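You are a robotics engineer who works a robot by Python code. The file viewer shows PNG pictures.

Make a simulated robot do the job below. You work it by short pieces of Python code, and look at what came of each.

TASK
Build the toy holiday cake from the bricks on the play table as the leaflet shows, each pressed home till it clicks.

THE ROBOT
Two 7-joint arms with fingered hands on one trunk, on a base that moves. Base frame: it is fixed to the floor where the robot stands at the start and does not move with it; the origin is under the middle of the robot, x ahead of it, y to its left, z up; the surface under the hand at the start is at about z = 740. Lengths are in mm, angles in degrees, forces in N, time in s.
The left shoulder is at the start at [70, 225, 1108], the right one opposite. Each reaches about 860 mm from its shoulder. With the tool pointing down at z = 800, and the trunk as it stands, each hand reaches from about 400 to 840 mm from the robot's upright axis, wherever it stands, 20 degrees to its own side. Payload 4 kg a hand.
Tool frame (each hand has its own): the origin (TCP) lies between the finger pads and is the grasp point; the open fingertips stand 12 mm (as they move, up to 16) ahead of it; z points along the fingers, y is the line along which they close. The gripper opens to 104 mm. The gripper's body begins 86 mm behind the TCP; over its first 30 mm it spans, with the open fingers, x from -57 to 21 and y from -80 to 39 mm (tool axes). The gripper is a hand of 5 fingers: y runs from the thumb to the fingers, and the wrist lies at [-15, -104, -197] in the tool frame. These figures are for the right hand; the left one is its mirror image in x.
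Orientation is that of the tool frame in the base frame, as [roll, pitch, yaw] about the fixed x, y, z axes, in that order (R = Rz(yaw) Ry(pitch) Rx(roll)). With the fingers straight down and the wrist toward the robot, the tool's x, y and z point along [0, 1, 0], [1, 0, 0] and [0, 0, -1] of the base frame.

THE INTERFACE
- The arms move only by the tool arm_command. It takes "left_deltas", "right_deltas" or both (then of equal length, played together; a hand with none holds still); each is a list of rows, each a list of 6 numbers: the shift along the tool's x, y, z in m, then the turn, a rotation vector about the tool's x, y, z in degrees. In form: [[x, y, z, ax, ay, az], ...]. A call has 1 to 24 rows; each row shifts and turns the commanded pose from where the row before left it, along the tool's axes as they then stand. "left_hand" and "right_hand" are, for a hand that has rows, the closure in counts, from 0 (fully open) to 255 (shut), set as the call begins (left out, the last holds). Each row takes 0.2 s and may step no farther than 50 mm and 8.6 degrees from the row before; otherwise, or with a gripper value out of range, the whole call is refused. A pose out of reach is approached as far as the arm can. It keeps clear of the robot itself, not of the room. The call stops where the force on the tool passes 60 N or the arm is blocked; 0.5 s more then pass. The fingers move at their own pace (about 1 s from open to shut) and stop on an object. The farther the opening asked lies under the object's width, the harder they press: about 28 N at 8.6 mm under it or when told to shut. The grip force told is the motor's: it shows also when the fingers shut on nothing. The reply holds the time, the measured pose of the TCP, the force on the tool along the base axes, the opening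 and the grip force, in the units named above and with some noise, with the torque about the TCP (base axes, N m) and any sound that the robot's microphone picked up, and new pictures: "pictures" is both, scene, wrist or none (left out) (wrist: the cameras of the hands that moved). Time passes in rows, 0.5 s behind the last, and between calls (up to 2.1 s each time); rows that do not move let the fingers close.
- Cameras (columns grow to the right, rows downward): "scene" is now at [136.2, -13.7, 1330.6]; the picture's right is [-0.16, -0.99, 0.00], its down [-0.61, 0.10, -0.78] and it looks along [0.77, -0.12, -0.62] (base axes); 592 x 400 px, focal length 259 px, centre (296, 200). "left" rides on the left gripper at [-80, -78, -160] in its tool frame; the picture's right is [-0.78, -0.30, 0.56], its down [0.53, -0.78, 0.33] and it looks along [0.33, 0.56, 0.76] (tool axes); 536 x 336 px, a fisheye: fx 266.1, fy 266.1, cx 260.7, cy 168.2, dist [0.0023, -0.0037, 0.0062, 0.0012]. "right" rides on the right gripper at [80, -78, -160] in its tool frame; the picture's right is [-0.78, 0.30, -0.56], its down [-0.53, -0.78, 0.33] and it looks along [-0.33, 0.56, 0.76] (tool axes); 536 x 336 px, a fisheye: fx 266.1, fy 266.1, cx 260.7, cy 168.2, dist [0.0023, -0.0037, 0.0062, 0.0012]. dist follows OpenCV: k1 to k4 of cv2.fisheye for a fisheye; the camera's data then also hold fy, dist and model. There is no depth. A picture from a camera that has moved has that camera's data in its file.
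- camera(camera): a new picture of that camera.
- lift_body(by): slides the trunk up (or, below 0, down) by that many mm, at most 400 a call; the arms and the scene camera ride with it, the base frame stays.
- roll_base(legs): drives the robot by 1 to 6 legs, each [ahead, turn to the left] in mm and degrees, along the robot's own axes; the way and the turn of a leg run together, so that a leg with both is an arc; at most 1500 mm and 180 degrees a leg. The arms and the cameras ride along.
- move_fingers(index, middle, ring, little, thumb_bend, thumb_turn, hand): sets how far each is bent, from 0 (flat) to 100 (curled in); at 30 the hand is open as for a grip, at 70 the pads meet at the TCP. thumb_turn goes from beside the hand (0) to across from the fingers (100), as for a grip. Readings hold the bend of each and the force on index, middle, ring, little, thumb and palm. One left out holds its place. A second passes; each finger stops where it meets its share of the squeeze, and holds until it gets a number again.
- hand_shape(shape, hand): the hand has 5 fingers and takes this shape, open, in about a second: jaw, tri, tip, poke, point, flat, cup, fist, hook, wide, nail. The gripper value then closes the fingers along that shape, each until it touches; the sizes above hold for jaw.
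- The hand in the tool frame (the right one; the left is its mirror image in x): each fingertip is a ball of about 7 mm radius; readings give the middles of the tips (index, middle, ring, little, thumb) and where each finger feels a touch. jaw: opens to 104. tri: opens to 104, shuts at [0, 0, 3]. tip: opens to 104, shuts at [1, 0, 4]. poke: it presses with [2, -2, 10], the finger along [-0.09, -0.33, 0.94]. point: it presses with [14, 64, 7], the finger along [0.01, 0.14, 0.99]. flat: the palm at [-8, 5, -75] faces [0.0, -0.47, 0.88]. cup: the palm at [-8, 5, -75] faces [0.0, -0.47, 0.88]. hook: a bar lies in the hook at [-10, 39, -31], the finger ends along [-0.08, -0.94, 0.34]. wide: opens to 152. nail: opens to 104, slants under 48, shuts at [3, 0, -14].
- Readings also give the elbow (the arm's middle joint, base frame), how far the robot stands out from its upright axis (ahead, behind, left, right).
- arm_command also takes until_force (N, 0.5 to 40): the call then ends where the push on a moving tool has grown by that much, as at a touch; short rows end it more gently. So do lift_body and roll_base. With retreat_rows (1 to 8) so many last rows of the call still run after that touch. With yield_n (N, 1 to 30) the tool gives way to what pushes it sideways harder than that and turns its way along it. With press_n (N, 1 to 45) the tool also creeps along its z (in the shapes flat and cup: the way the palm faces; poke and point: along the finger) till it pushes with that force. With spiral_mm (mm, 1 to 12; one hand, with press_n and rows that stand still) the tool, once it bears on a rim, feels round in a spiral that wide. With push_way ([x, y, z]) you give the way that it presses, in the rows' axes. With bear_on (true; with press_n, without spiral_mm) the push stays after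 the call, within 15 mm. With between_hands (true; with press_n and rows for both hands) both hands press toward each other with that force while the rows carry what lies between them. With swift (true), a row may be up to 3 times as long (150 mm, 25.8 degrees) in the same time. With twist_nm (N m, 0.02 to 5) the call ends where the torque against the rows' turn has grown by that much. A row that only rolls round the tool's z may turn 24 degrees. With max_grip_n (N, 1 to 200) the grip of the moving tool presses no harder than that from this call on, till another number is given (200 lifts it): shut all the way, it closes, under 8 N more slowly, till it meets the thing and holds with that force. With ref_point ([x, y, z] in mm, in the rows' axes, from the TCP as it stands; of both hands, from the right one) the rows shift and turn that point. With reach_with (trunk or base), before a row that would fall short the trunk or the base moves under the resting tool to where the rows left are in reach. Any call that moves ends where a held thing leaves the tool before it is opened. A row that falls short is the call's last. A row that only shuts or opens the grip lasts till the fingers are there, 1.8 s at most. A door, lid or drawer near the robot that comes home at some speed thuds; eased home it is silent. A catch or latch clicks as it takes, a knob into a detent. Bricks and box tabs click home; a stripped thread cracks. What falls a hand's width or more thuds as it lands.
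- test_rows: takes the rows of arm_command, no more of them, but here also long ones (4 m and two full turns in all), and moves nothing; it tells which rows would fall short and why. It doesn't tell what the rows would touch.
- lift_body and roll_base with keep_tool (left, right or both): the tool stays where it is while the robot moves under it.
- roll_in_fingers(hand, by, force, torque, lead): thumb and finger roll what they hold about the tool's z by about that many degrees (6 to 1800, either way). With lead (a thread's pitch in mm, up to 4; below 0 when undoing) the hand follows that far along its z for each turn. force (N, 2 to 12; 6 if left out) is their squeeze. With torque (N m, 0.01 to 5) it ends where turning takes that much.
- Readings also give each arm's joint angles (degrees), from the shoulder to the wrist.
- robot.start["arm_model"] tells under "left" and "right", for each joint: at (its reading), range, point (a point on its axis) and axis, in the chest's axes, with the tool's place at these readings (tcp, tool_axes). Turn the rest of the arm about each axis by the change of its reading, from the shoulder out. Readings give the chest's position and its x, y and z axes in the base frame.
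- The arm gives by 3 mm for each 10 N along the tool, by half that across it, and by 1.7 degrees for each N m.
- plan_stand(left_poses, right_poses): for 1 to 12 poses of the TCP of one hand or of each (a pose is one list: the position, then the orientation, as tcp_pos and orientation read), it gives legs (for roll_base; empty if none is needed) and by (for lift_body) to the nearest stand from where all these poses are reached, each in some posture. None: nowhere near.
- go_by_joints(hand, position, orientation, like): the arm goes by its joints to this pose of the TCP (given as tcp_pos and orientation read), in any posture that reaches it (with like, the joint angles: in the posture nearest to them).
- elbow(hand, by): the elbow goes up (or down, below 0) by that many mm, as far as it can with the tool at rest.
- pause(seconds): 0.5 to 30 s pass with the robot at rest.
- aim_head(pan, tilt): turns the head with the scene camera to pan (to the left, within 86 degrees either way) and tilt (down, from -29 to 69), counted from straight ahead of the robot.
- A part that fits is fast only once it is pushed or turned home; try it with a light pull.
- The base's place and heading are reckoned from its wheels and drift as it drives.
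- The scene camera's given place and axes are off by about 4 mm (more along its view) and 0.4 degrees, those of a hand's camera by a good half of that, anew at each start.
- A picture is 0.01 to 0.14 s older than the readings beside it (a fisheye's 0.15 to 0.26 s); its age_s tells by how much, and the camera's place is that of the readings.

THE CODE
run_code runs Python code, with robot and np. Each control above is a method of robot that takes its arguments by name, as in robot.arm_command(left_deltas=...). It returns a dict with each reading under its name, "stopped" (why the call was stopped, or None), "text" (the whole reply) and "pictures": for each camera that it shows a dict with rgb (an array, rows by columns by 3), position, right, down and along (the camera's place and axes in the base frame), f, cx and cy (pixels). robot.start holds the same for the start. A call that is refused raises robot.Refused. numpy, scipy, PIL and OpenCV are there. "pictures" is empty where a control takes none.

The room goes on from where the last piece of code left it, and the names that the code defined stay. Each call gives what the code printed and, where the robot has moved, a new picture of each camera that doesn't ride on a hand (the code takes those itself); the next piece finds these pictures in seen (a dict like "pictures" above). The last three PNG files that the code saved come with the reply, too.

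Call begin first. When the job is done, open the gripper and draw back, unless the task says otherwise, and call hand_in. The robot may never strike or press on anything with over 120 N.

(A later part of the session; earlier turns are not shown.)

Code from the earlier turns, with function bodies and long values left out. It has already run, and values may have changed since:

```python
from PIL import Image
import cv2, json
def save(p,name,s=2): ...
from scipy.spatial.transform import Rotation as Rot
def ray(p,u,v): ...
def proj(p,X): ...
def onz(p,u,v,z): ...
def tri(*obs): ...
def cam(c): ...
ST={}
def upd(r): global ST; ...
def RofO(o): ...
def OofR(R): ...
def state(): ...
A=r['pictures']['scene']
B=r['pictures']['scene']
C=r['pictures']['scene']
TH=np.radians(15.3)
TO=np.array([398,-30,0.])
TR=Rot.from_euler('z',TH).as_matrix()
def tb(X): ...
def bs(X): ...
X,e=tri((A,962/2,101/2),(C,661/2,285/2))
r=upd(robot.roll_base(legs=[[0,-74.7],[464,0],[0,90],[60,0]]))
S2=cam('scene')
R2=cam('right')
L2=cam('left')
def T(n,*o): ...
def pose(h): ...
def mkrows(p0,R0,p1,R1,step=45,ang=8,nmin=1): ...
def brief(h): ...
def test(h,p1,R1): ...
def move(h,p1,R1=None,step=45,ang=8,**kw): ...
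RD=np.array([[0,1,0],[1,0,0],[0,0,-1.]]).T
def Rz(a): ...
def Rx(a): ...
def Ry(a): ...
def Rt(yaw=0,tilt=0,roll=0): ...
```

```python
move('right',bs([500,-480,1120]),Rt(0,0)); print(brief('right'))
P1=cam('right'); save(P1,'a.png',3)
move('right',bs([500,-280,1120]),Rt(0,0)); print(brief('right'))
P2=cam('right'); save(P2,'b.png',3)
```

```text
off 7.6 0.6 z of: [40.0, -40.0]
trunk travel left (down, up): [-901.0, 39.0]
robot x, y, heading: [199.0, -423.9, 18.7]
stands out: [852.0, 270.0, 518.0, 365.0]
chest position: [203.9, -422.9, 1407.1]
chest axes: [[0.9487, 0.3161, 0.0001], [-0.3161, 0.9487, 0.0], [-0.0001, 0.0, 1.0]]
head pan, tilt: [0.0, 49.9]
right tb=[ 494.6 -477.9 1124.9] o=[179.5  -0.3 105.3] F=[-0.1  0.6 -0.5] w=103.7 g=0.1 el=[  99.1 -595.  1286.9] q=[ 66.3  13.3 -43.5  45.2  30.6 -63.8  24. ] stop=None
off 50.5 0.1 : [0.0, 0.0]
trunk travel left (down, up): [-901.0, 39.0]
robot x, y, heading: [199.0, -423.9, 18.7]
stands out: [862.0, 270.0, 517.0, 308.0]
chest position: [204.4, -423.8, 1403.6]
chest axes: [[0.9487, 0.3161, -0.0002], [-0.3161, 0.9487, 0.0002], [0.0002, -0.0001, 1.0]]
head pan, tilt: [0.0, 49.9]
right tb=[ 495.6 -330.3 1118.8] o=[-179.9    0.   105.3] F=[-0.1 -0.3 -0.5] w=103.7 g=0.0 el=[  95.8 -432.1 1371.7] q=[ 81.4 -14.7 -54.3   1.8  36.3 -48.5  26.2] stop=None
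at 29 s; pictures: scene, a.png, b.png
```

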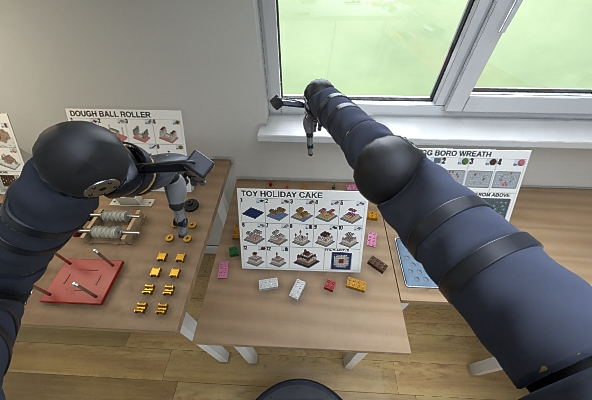

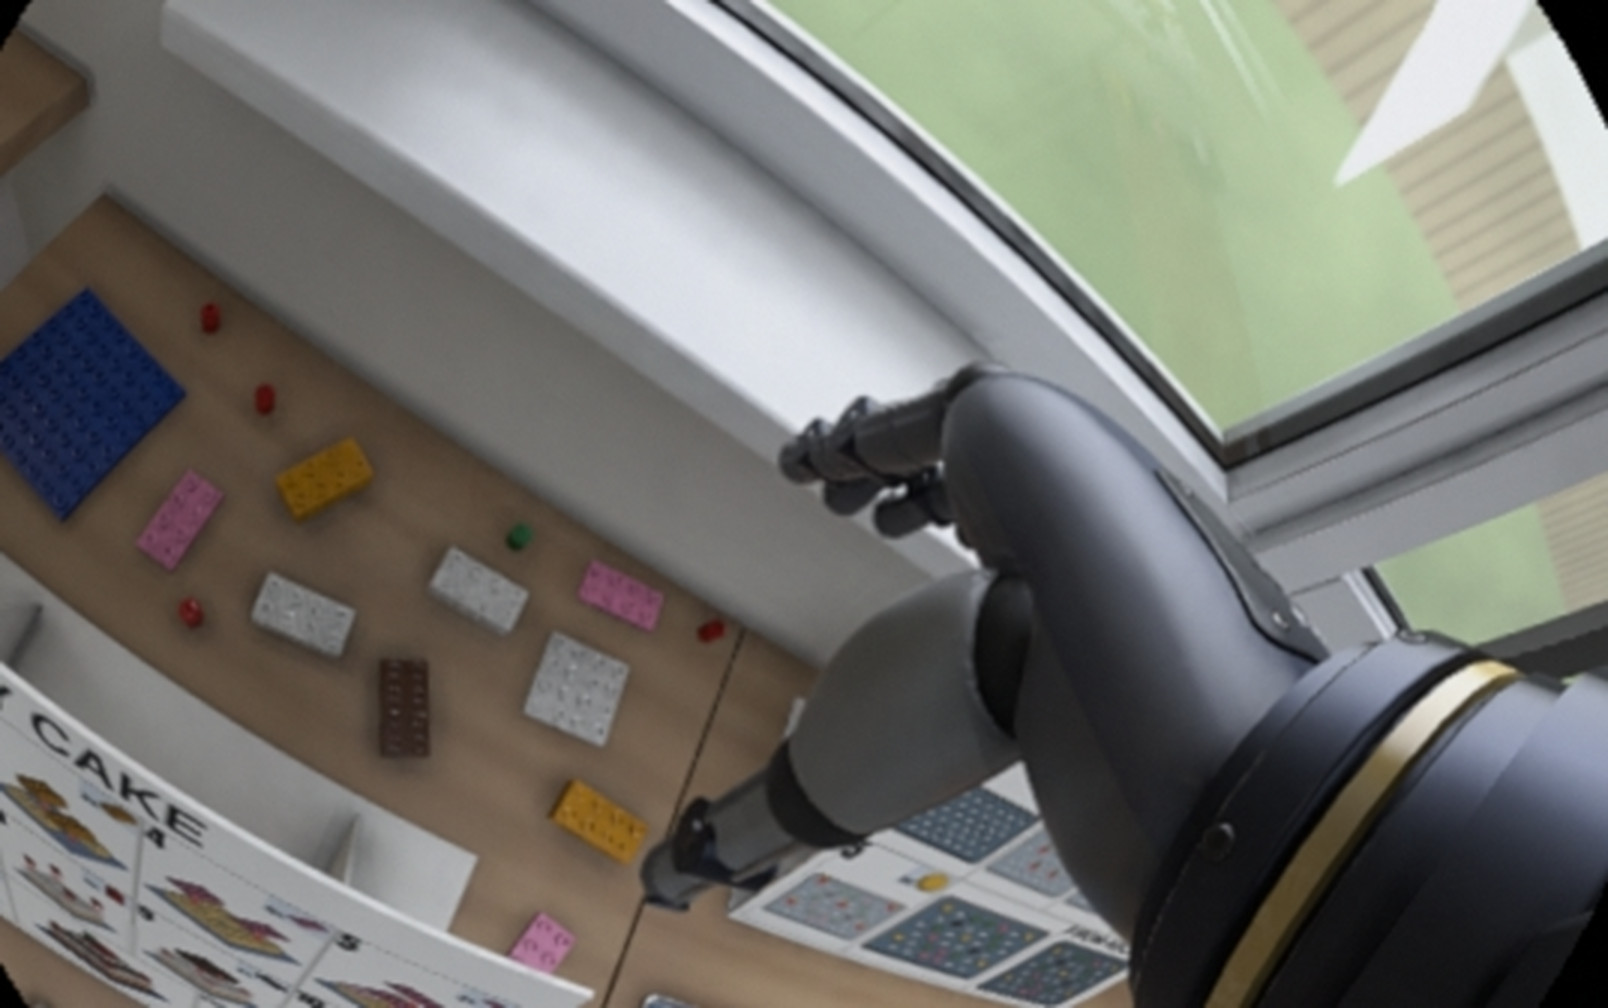

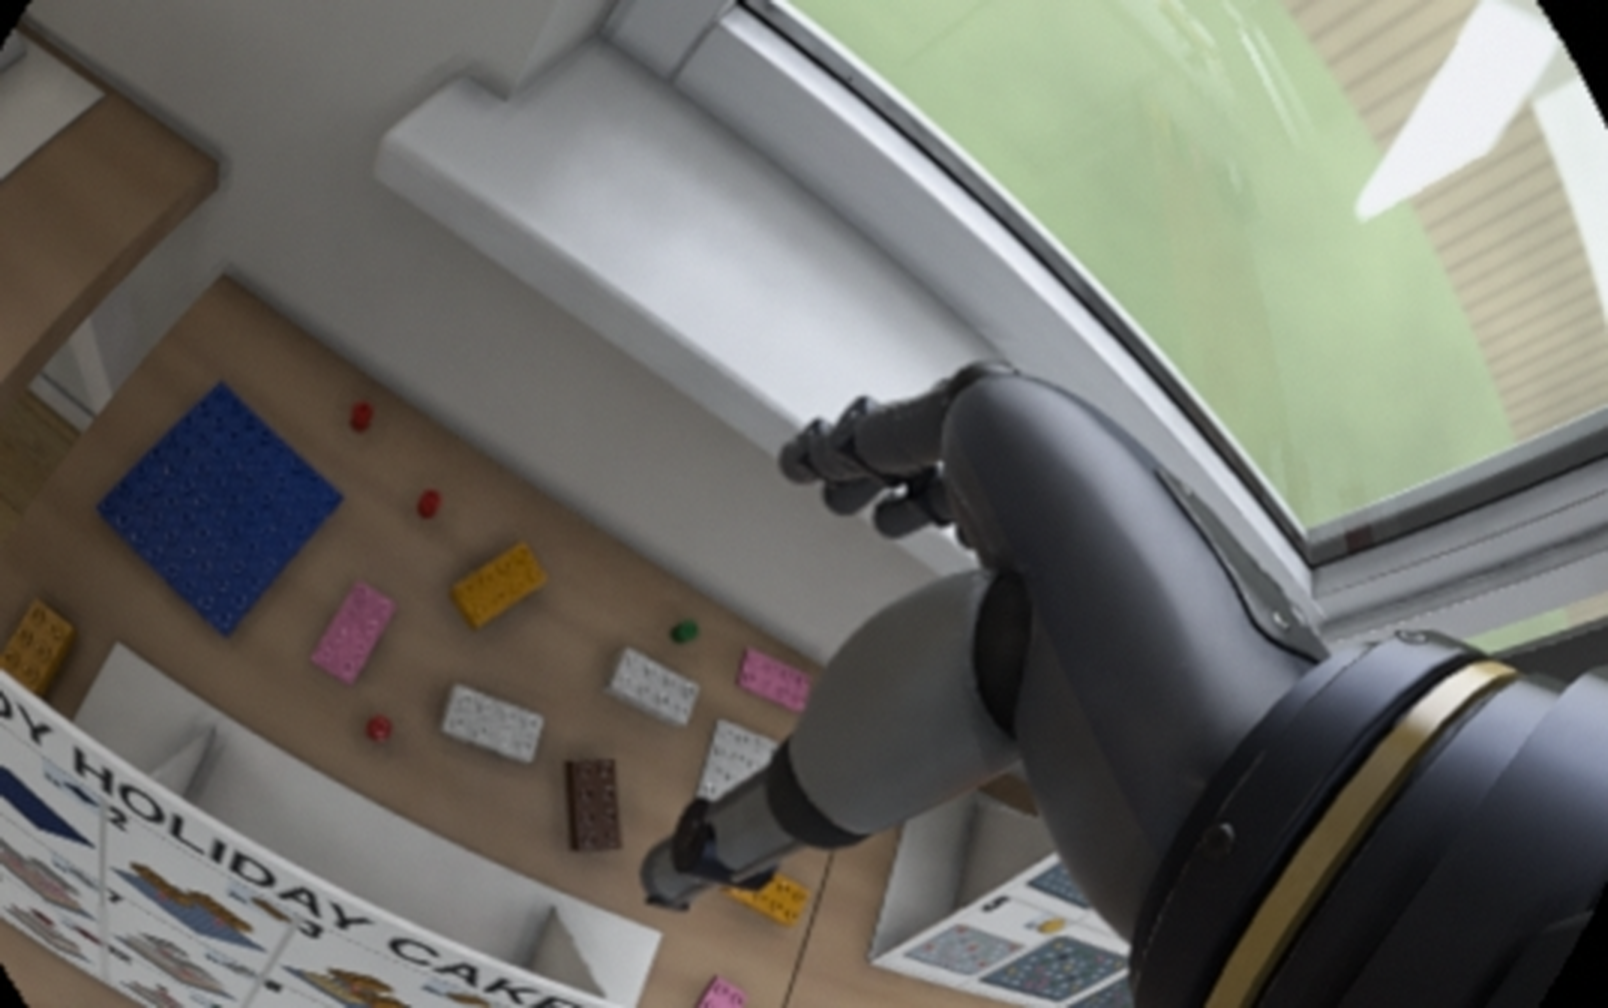

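```python
move('right',bs([200,-480,1150]),Rt(0,0),right_hand=200); print(brief('right'))
LN=np.array([-0.866,0,0.5]); LU=np.array([0.5,0,0.866]); L0p=np.array([245,-102,735.])
def leafpt(x,y,d=0): return bs(L0p+np.array([0,-x,0])+LU*y+LN*d)
for x,y in [(420,200),(200,200),(420,60),(200,60)]:
    print(tb(leafpt(x,y,60)),test('right',leafpt(x,y,60),Rt(0,-30))['text'][:300])
print(TR.T@Rt(0,-30))
```

```text
off 3.1 0.1 : [90.0, -240.0]
trunk travel left (down, up): [-901.0, 39.0]
robot x, y, heading: [199.0, -423.9, 18.7]
stands out: [539.0, 270.0, 518.0, 531.0]
chest position: [204.3, -422.2, 1406.4]
chest axes: [[0.9487, 0.3161, -0.0004], [-0.3161, 0.9487, 0.0], [0.0003, 0.0001, 1.0]]
head pan, tilt: [0.0, 49.9]
right tb=[ 200.1 -481.2 1152.9] o=[-179.9    0.   105.3] F=[ 0.4 -0.5 -0.5] w=22.4 g=0.1 el=[ -13.6 -769.2 1250.1] q=[ 46.3  46.6 -51.1 128.6  34.4 -95.5  63.2] stop=None
[ 293.  -522.   938.2] every row is in reach
right fingertips at the last pose, as now bent (base frame): [[835.0, -446.0, 943.0], [839.0, -463.0, 943.0], [843.0, -478.0, 947.0], [843.0, -495.0, 959.0], [804.0, -461.0, 925.0]]
[ 293.  -302.   938.2] every row is in reach
right fingertips at the last pose, as now bent (base frame): [[777.0, -234.0, 943.0], [782.0, -250.0, 943.0], [785.0, -266.0, 947.0], [785.0, -283.0, 958.0], [746.0, -249.0, 924.0]]
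[ 223. -522.  817.] every row is in reach
right fingertips at the last pose, as now bent (base frame): [[768.0, -465.0, 822.0], [772.0, -481.0, 822.0], [775.0, -497.0, 826.0], [775.0, -514.0, 838.0], [737.0, -480.0, 804.0]]
[ 223. -302.  817.] every row is in reach
right fingertips at the last pose, as now bent (base frame): [[710.0, -253.0, 821.0], [714.0, -269.0, 821.0], [718.0, -285.0, 825.0], [718.0, -301.0, 837.0], [679.0, -267.0, 803.0]]
[[-0.   0.9  0.5]
 [ 1.   0.  -0. ]
 [ 0.   0.5 -0.9]]
at 32 s; pictures: scene
```

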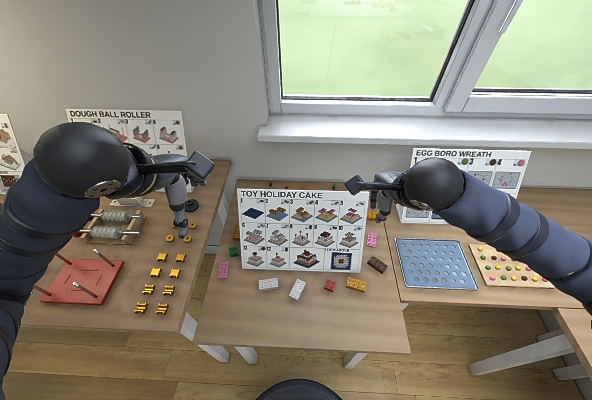

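```python
def shot(h):
    r=upd(robot.pause(seconds=0.5))
    p=dict(cam(h)); p['tcp'],p['R']=pose(h); return p
def warp(p,O,ex,ey,w,h,s):
    xs,ys=np.meshgrid(np.arange(int(w*s))/s,np.arange(int(h*s))/s)
    X=O+xs[...,None]*ex+ys[...,None]*ey
    uv=proj(p,X).astype(np.float32)
    return cv2.remap(np.asarray(p['rgb']).astype(np.uint8),uv[...,0],uv[...,1],cv2.INTER_CUBIC)
def leafwarp(p,s=3):
    return warp(p,leafpt(-10,310),TR@np.array([0,-1.,0]),-TR@LU,440,320,s)
move('right',leafpt(380,200,110),Rt(0,-30))
LP=[]
for x,y in [(380,170),(230,170)]:
    move('right',leafpt(x,y,55),Rt(0,-30)); print(brief('right'))
    LP.append(shot('right'))
save(LP[0],'a.png',3)
Image.fromarray(leafwarp(LP[0])).save('b.png');Image.fromarray(leafwarp(LP[1])).save('c.png')
```

```text
right tb=[ 282.3 -482.6  909.3] o=[150.    0.1 105.6] F=[ 1.   1.2 -0.1] w=22.4 g=0.0 el=[ -88.9 -719.1 1147.9] q=[ 21.7  35.3 -64.   88.2 -39.5 -48.5  97.1] stop=None
right tb=[ 283.  -330.4  909.3] o=[149.9   0.1 105.3] F=[-0.7 -0.3 -0.3] w=22.4 g=0.1 el=[ -58.2 -599.2 1116.3] q=[ 25.6  13.8 -67.9  77.4 -41.2 -58.8  91.7] stop=None
at 38 s; pictures: scene, a.png, b.png, c.png
```

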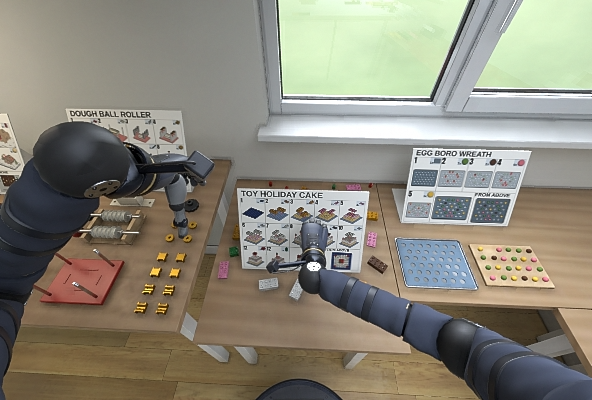

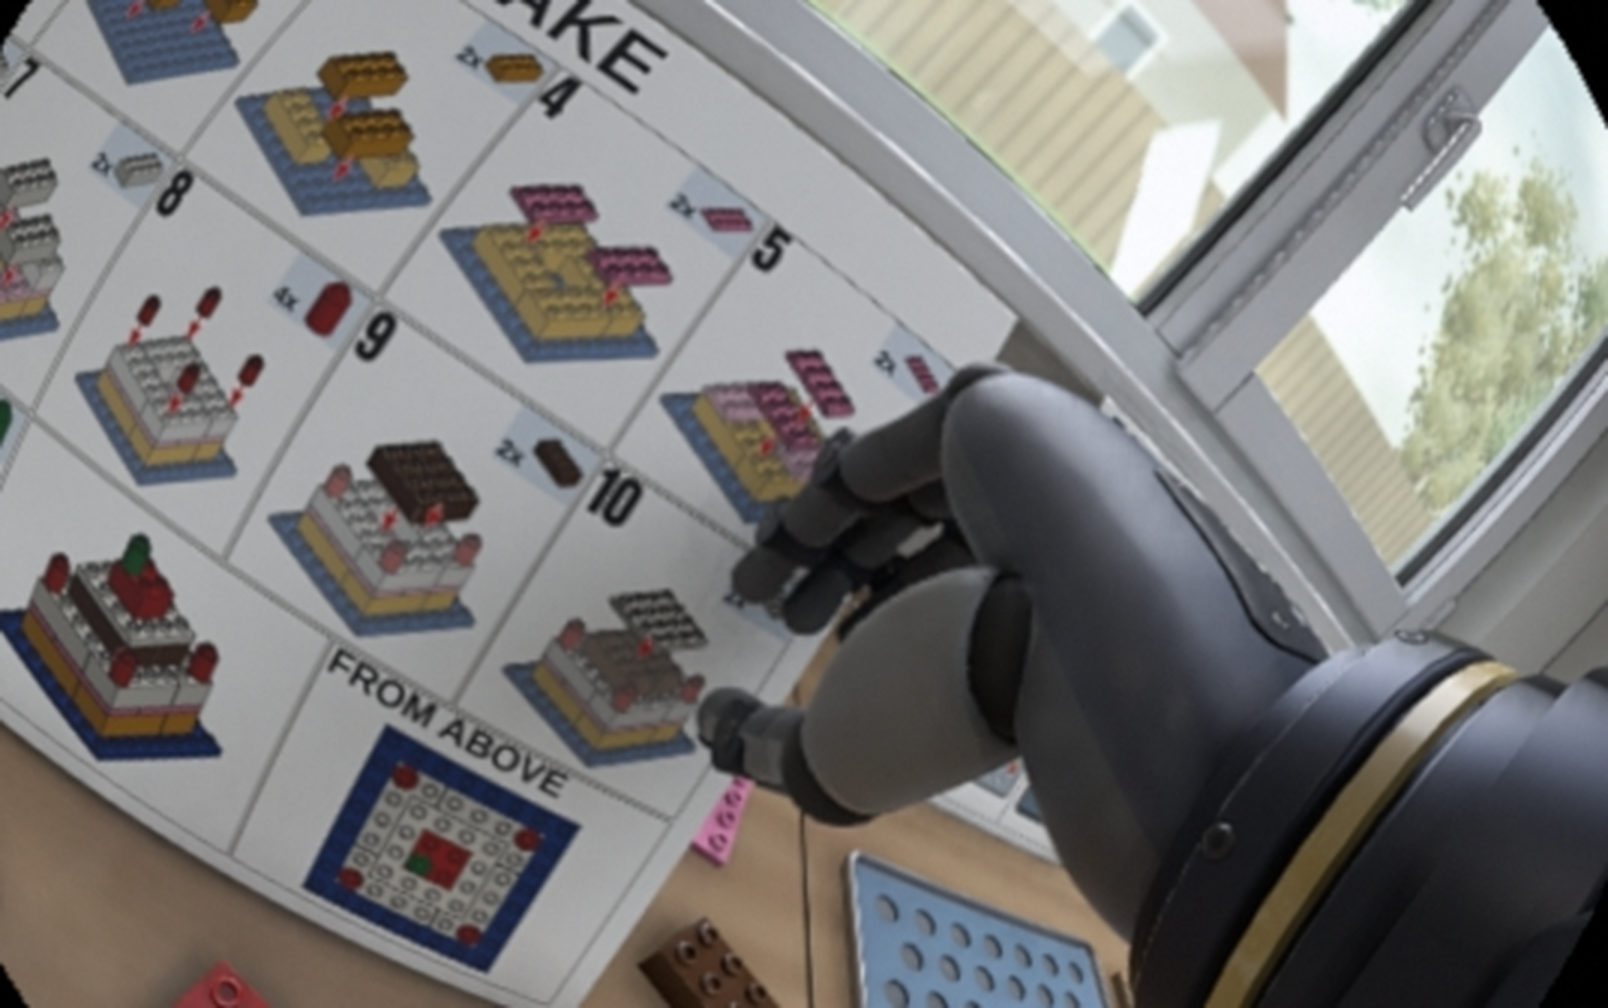

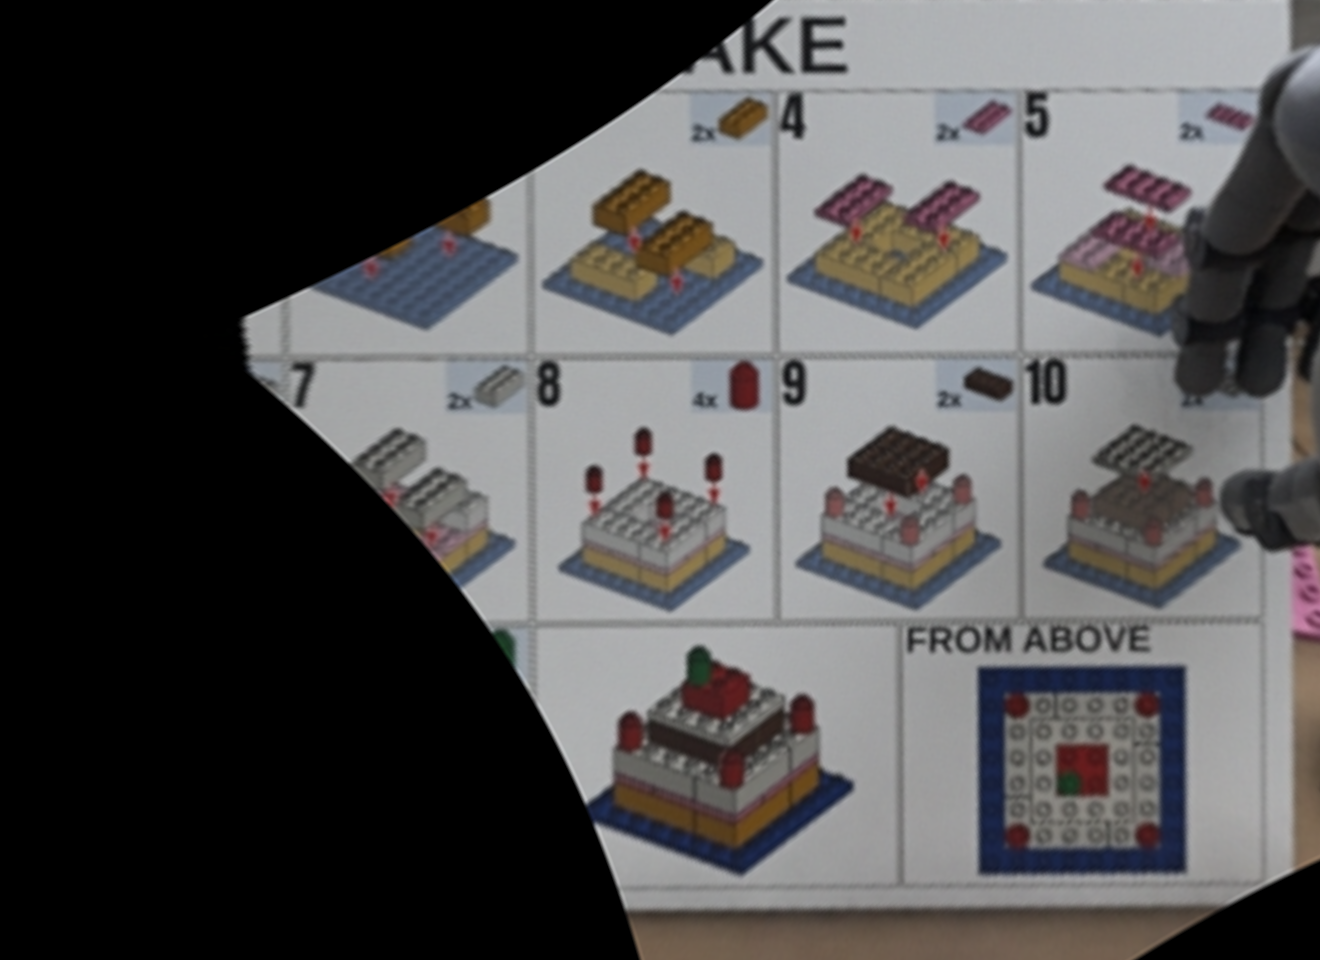

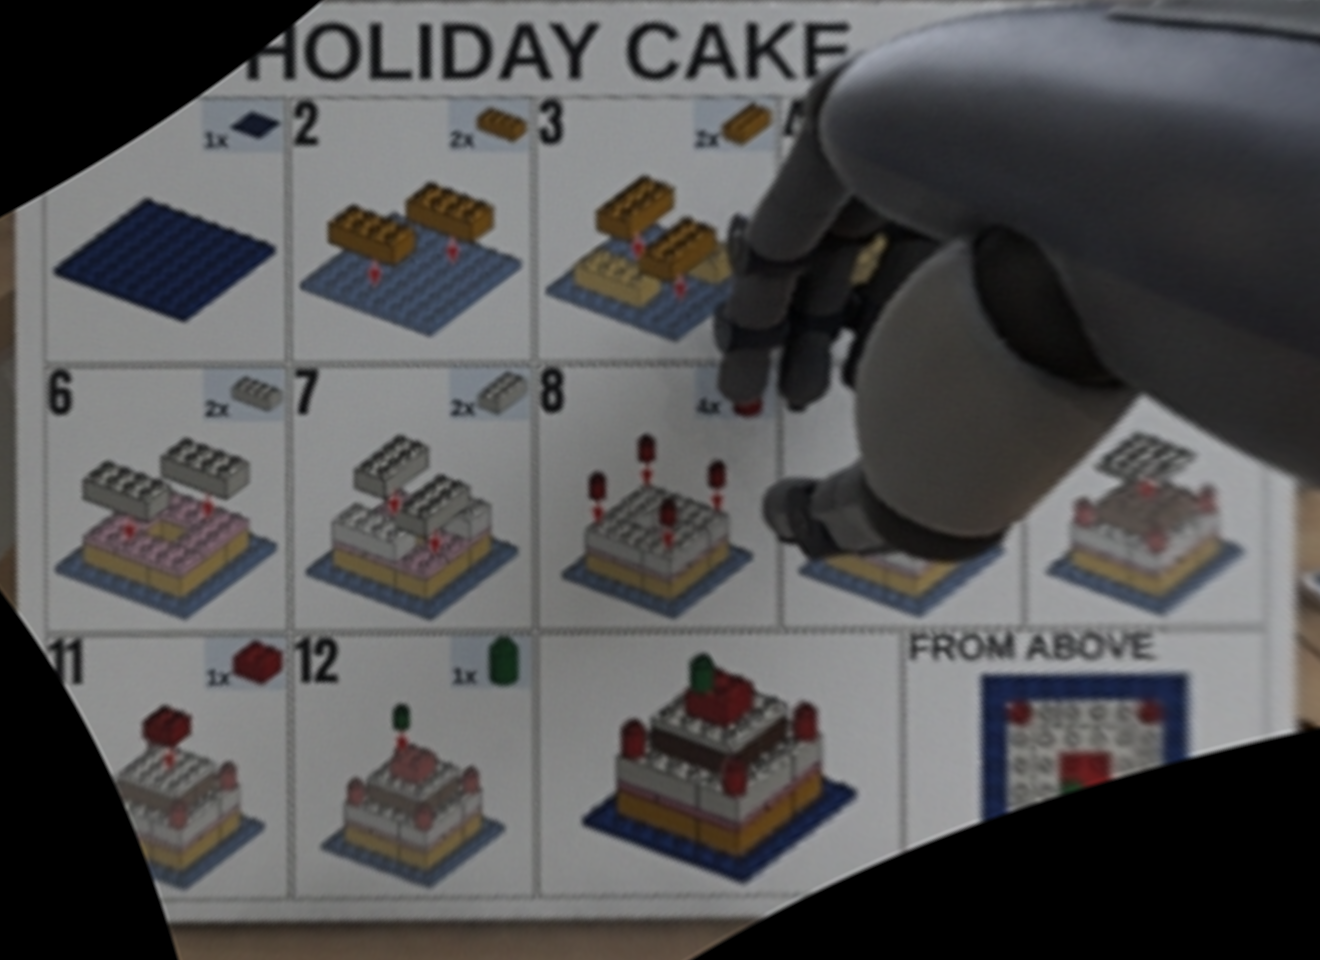

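```python
for x,y,d,yaw,tilt in [(130,190,45,0,-30),(150,110,50,0,-30),(290,230,45,0,-30),(370,235,45,10,-25),(450,215,45,15,-30),(450,140,45,15,-30),(350,100,60,30,-20),(300,170,110,-20,-10),(350,170,120,45,-10)]:
    move('right',leafpt(x,y,d),Rt(yaw,tilt))
    LP.append(shot('right'))
print(brief('right'))
Image.fromarray(leafwarp(LP[2])).save('a.png');Image.fromarray(leafwarp(LP[5])).save('b.png');Image.fromarray(leafwarp(LP[6])).save('c.png')
```

```text
off 3.5 0.1 0.0, -100.0]
trunk travel left (down, up): [-901.0, 39.0]
robot x, y, heading: [199.0, -423.9, 18.7]
stands out: [636.0, 270.0, 518.0, 308.0]
chest position: [202.7, -422.6, 1406.2]
chest axes: [[0.9487, 0.3161, -0.0002], [-0.3161, 0.9487, -0.0004], [0.0001, 0.0004, 1.0]]
head pan, tilt: [0.0, 49.9]
off 4.6 0.4 0.0, -340.0]
trunk travel left (down, up): [-901.0, 39.0]
robot x, y, heading: [199.0, -423.9, 18.7]
stands out: [645.0, 270.0, 517.0, 429.0]
chest position: [203.0, -424.1, 1405.2]
chest axes: [[0.9487, 0.3161, -0.0001], [-0.3161, 0.9487, 0.0005], [0.0002, -0.0005, 1.0]]
head pan, tilt: [0.0, 49.9]
off 3.9 0.5 0.0, -320.0]
trunk travel left (down, up): [-901.0, 39.0]
robot x, y, heading: [199.0, -423.9, 18.7]
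stands out: [649.0, 270.0, 517.0, 503.0]
chest position: [203.0, -423.9, 1405.0]
chest axes: [[0.9487, 0.3162, -0.0001], [-0.3162, 0.9487, 0.0004], [0.0002, -0.0003, 1.0]]
head pan, tilt: [0.0, 49.9]
off 3.4 0.3 : [290.0, -10.0]
trunk travel left (down, up): [-901.0, 39.0]
robot x, y, heading: [199.0, -423.9, 18.7]
stands out: [590.0, 270.0, 518.0, 517.0]
chest position: [203.6, -423.8, 1404.7]
chest axes: [[0.9487, 0.3161, -0.0004], [-0.3161, 0.9487, 0.0], [0.0004, 0.0001, 1.0]]
head pan, tilt: [0.0, 49.9]
right tb=[ 228.2 -452.4  942.5] o=[169.8   0.2 149.9] F=[-0.5  0.3 -0.3] w=22.4 g=0.2 el=[ -12.9 -780.  1274.8] q=[ 55.   50.5 -96.2  97.6  25.1 -18.6  43.9] stop=None
at 55 s; pictures: scene, a.png, b.png, c.png
```

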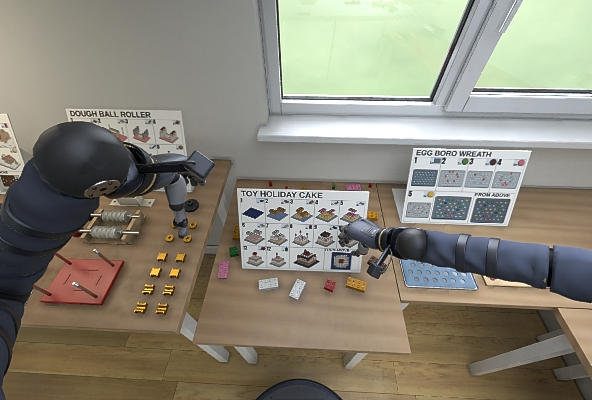

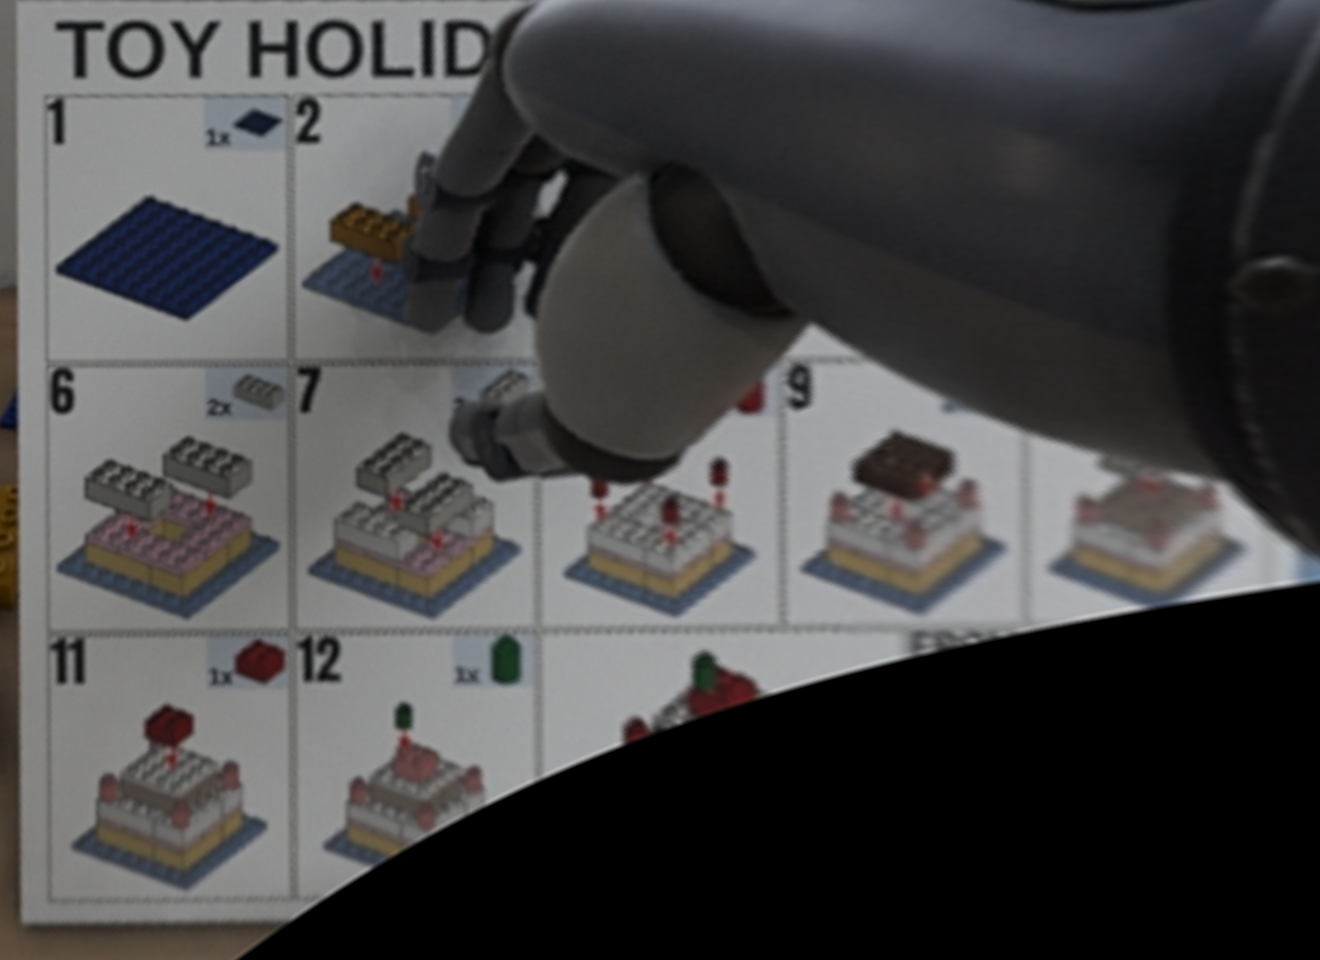

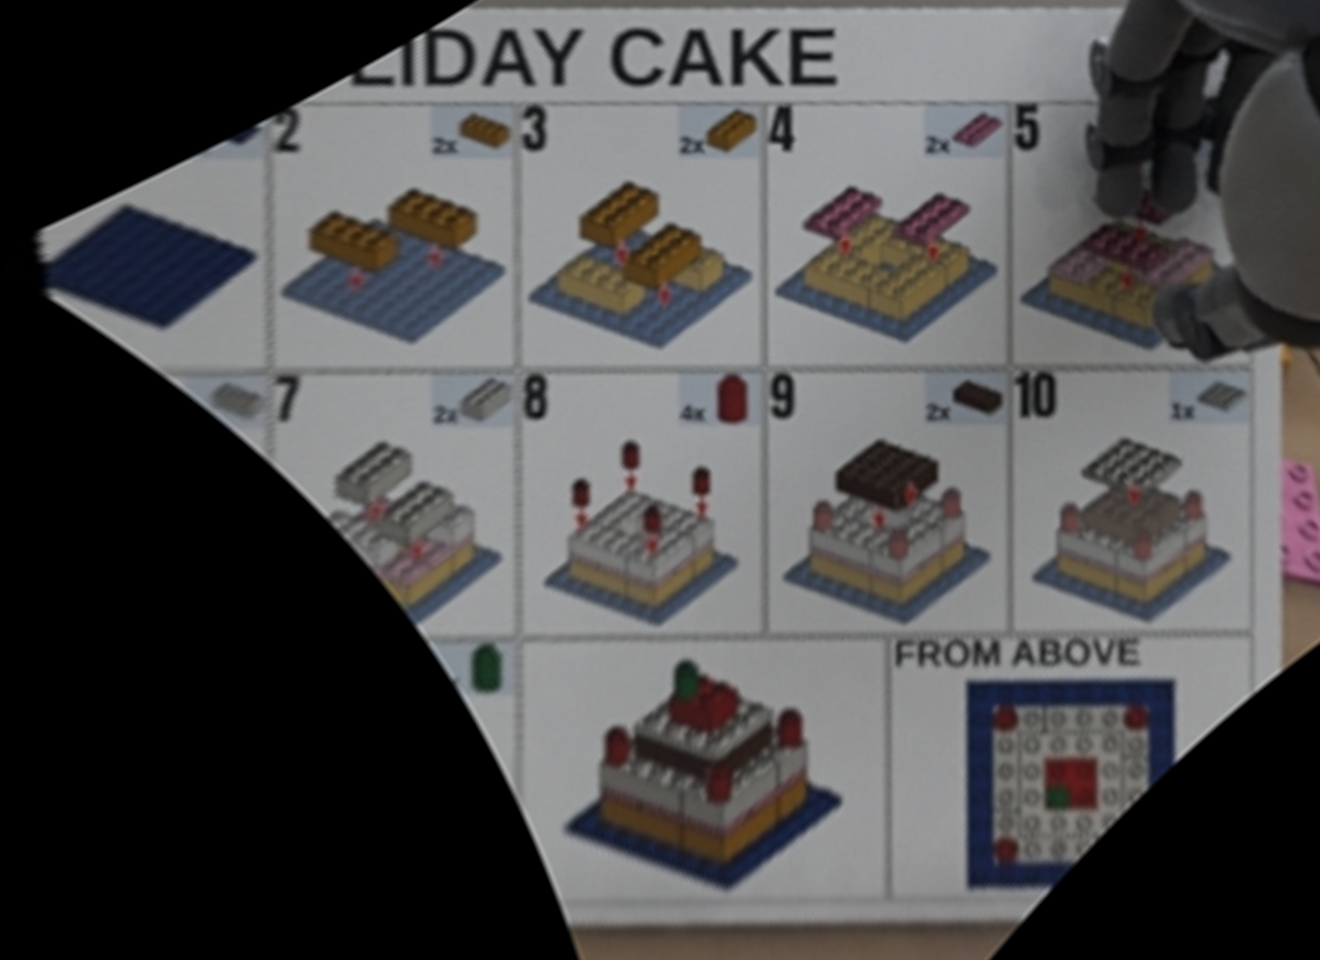

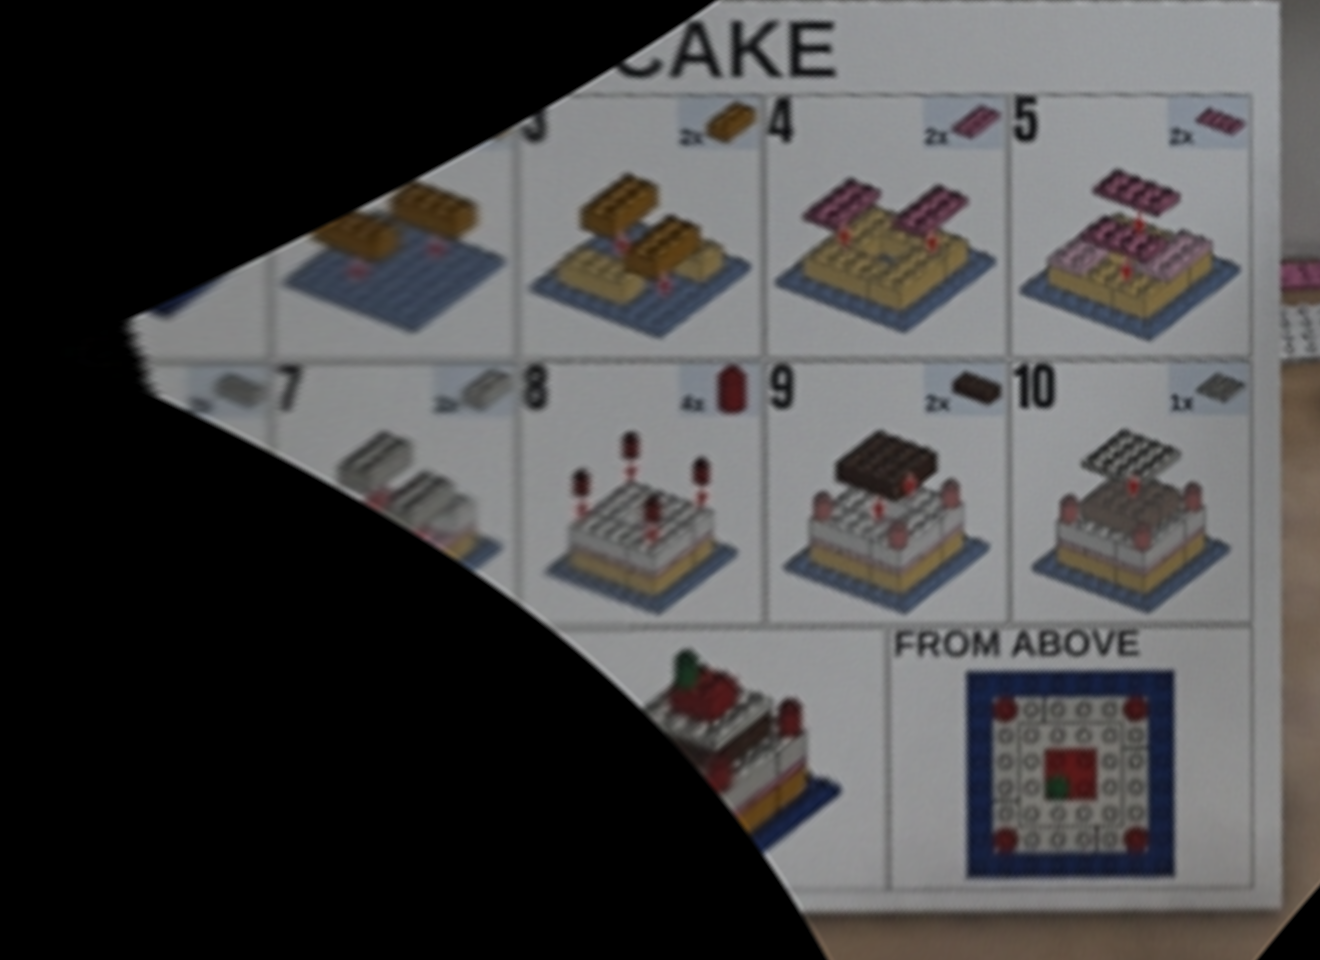

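```python
for yaw in (90,120,150):
    print(yaw,test('right',bs([80,-560,1000]),Rt(yaw,0))['text'][:200])
move('right',bs([80,-560,1000]),Rt(120,0)); print(brief('right'))
B1=shot('right'); save(B1,'a.png',2)
print(robot.plan_stand(right_poses=[list(bs([670,-600,750]))+list(OofR(Rt(0,0)))])['text'])
```

```text
90 every row is in reach
right fingertips at the last pose, as now bent (base frame): [[611.0, -533.0, 996.0], [628.0, -529.0, 996.0], [643.0, -523.0, 1000.0], [658.0, -517.0, 1012.0], [627.0, -568.0, 99
120 every row is in reach
right fingertips at the last pose, as now bent (base frame): [[605.0, -541.0, 996.0], [617.0, -528.0, 996.0], [627.0, -516.0, 1000.0], [637.0, -503.0, 1012.0], [636.0, -563.0, 99
150 every row is in reach
right fingertips at the last pose, as now bent (base frame): [[603.0, -550.0, 996.0], [607.0, -534.0, 996.0], [610.0, -518.0, 1000.0], [612.0, -502.0, 1012.0], [641.0, -554.0, 99
right tb=[  80.2 -558.7  999.8] o=[-180.    -0.3 -134.2] F=[-0.1  0.5 -0.2] w=22.4 g=0.1 el=[  13.4 -793.8 1430.4] q=[ 101.7   53.  -147.8  105.2  -39.    40.6   69.1] stop=None
legs: [[150.0, 0.0], [0.0, 60.0]]
by: -400.0
at 58 s; pictures: scene, a.png
```

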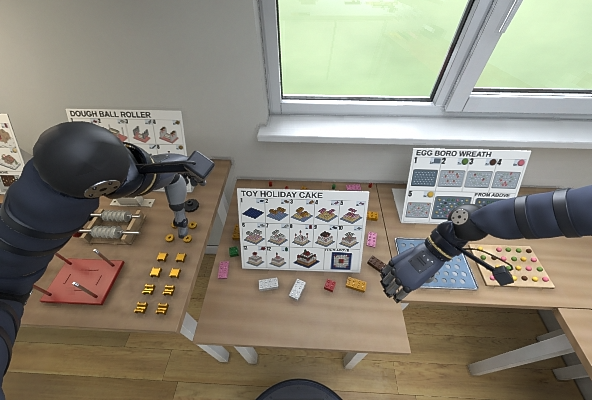

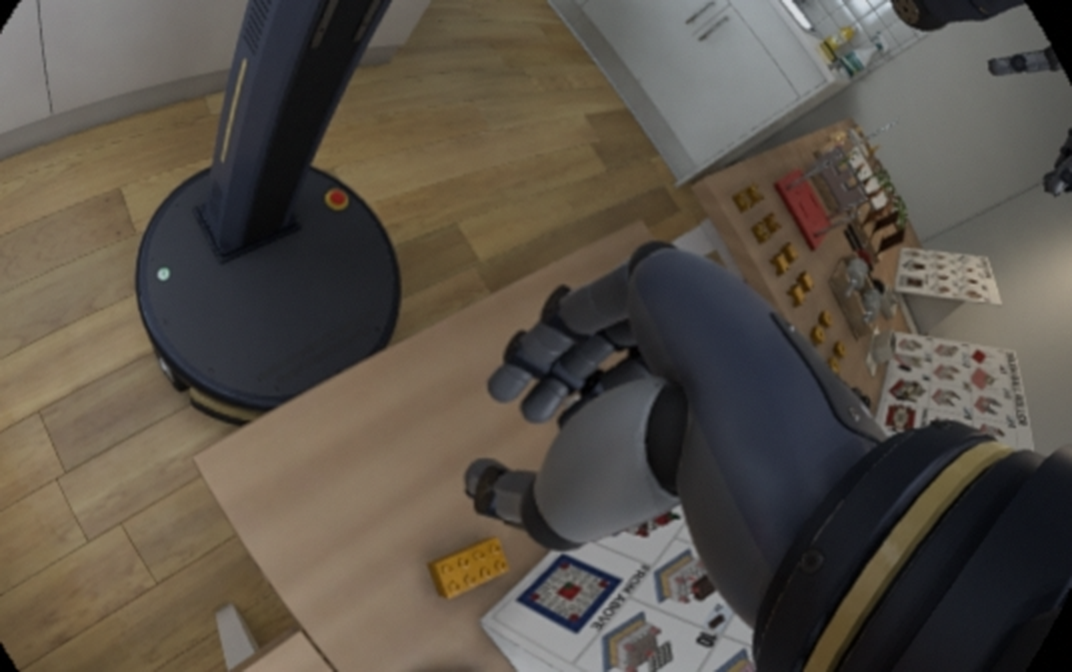

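```python
print(test('right',bs([120,-560,1000]),Rt(140,-35))['text'][:200])
move('right',bs([120,-560,1000]),Rt(140,-35)); print(brief('right'))
B2=shot('right'); save(B2,'a.png',2)
```

```text
every row is in reach
right fingertips at the last pose, as now bent (base frame): [[643.0, -538.0, 1007.0], [650.0, -523.0, 1008.0], [658.0, -509.0, 1011.0], [670.0, -497.0, 1022.0], [674.0, -546.0, 
right tb=[ 119.2 -559.5  999.8] o=[ 145.1    0.4 -114.9] F=[1.2 0.2 0.1] w=22.4 g=0.0 el=[  53.3 -724.1 1307.1] q=[  70.6   38.4 -119.6   53.4  -22.1   99.8   38.7] stop=None
at 61 s; pictures: scene, a.png
```

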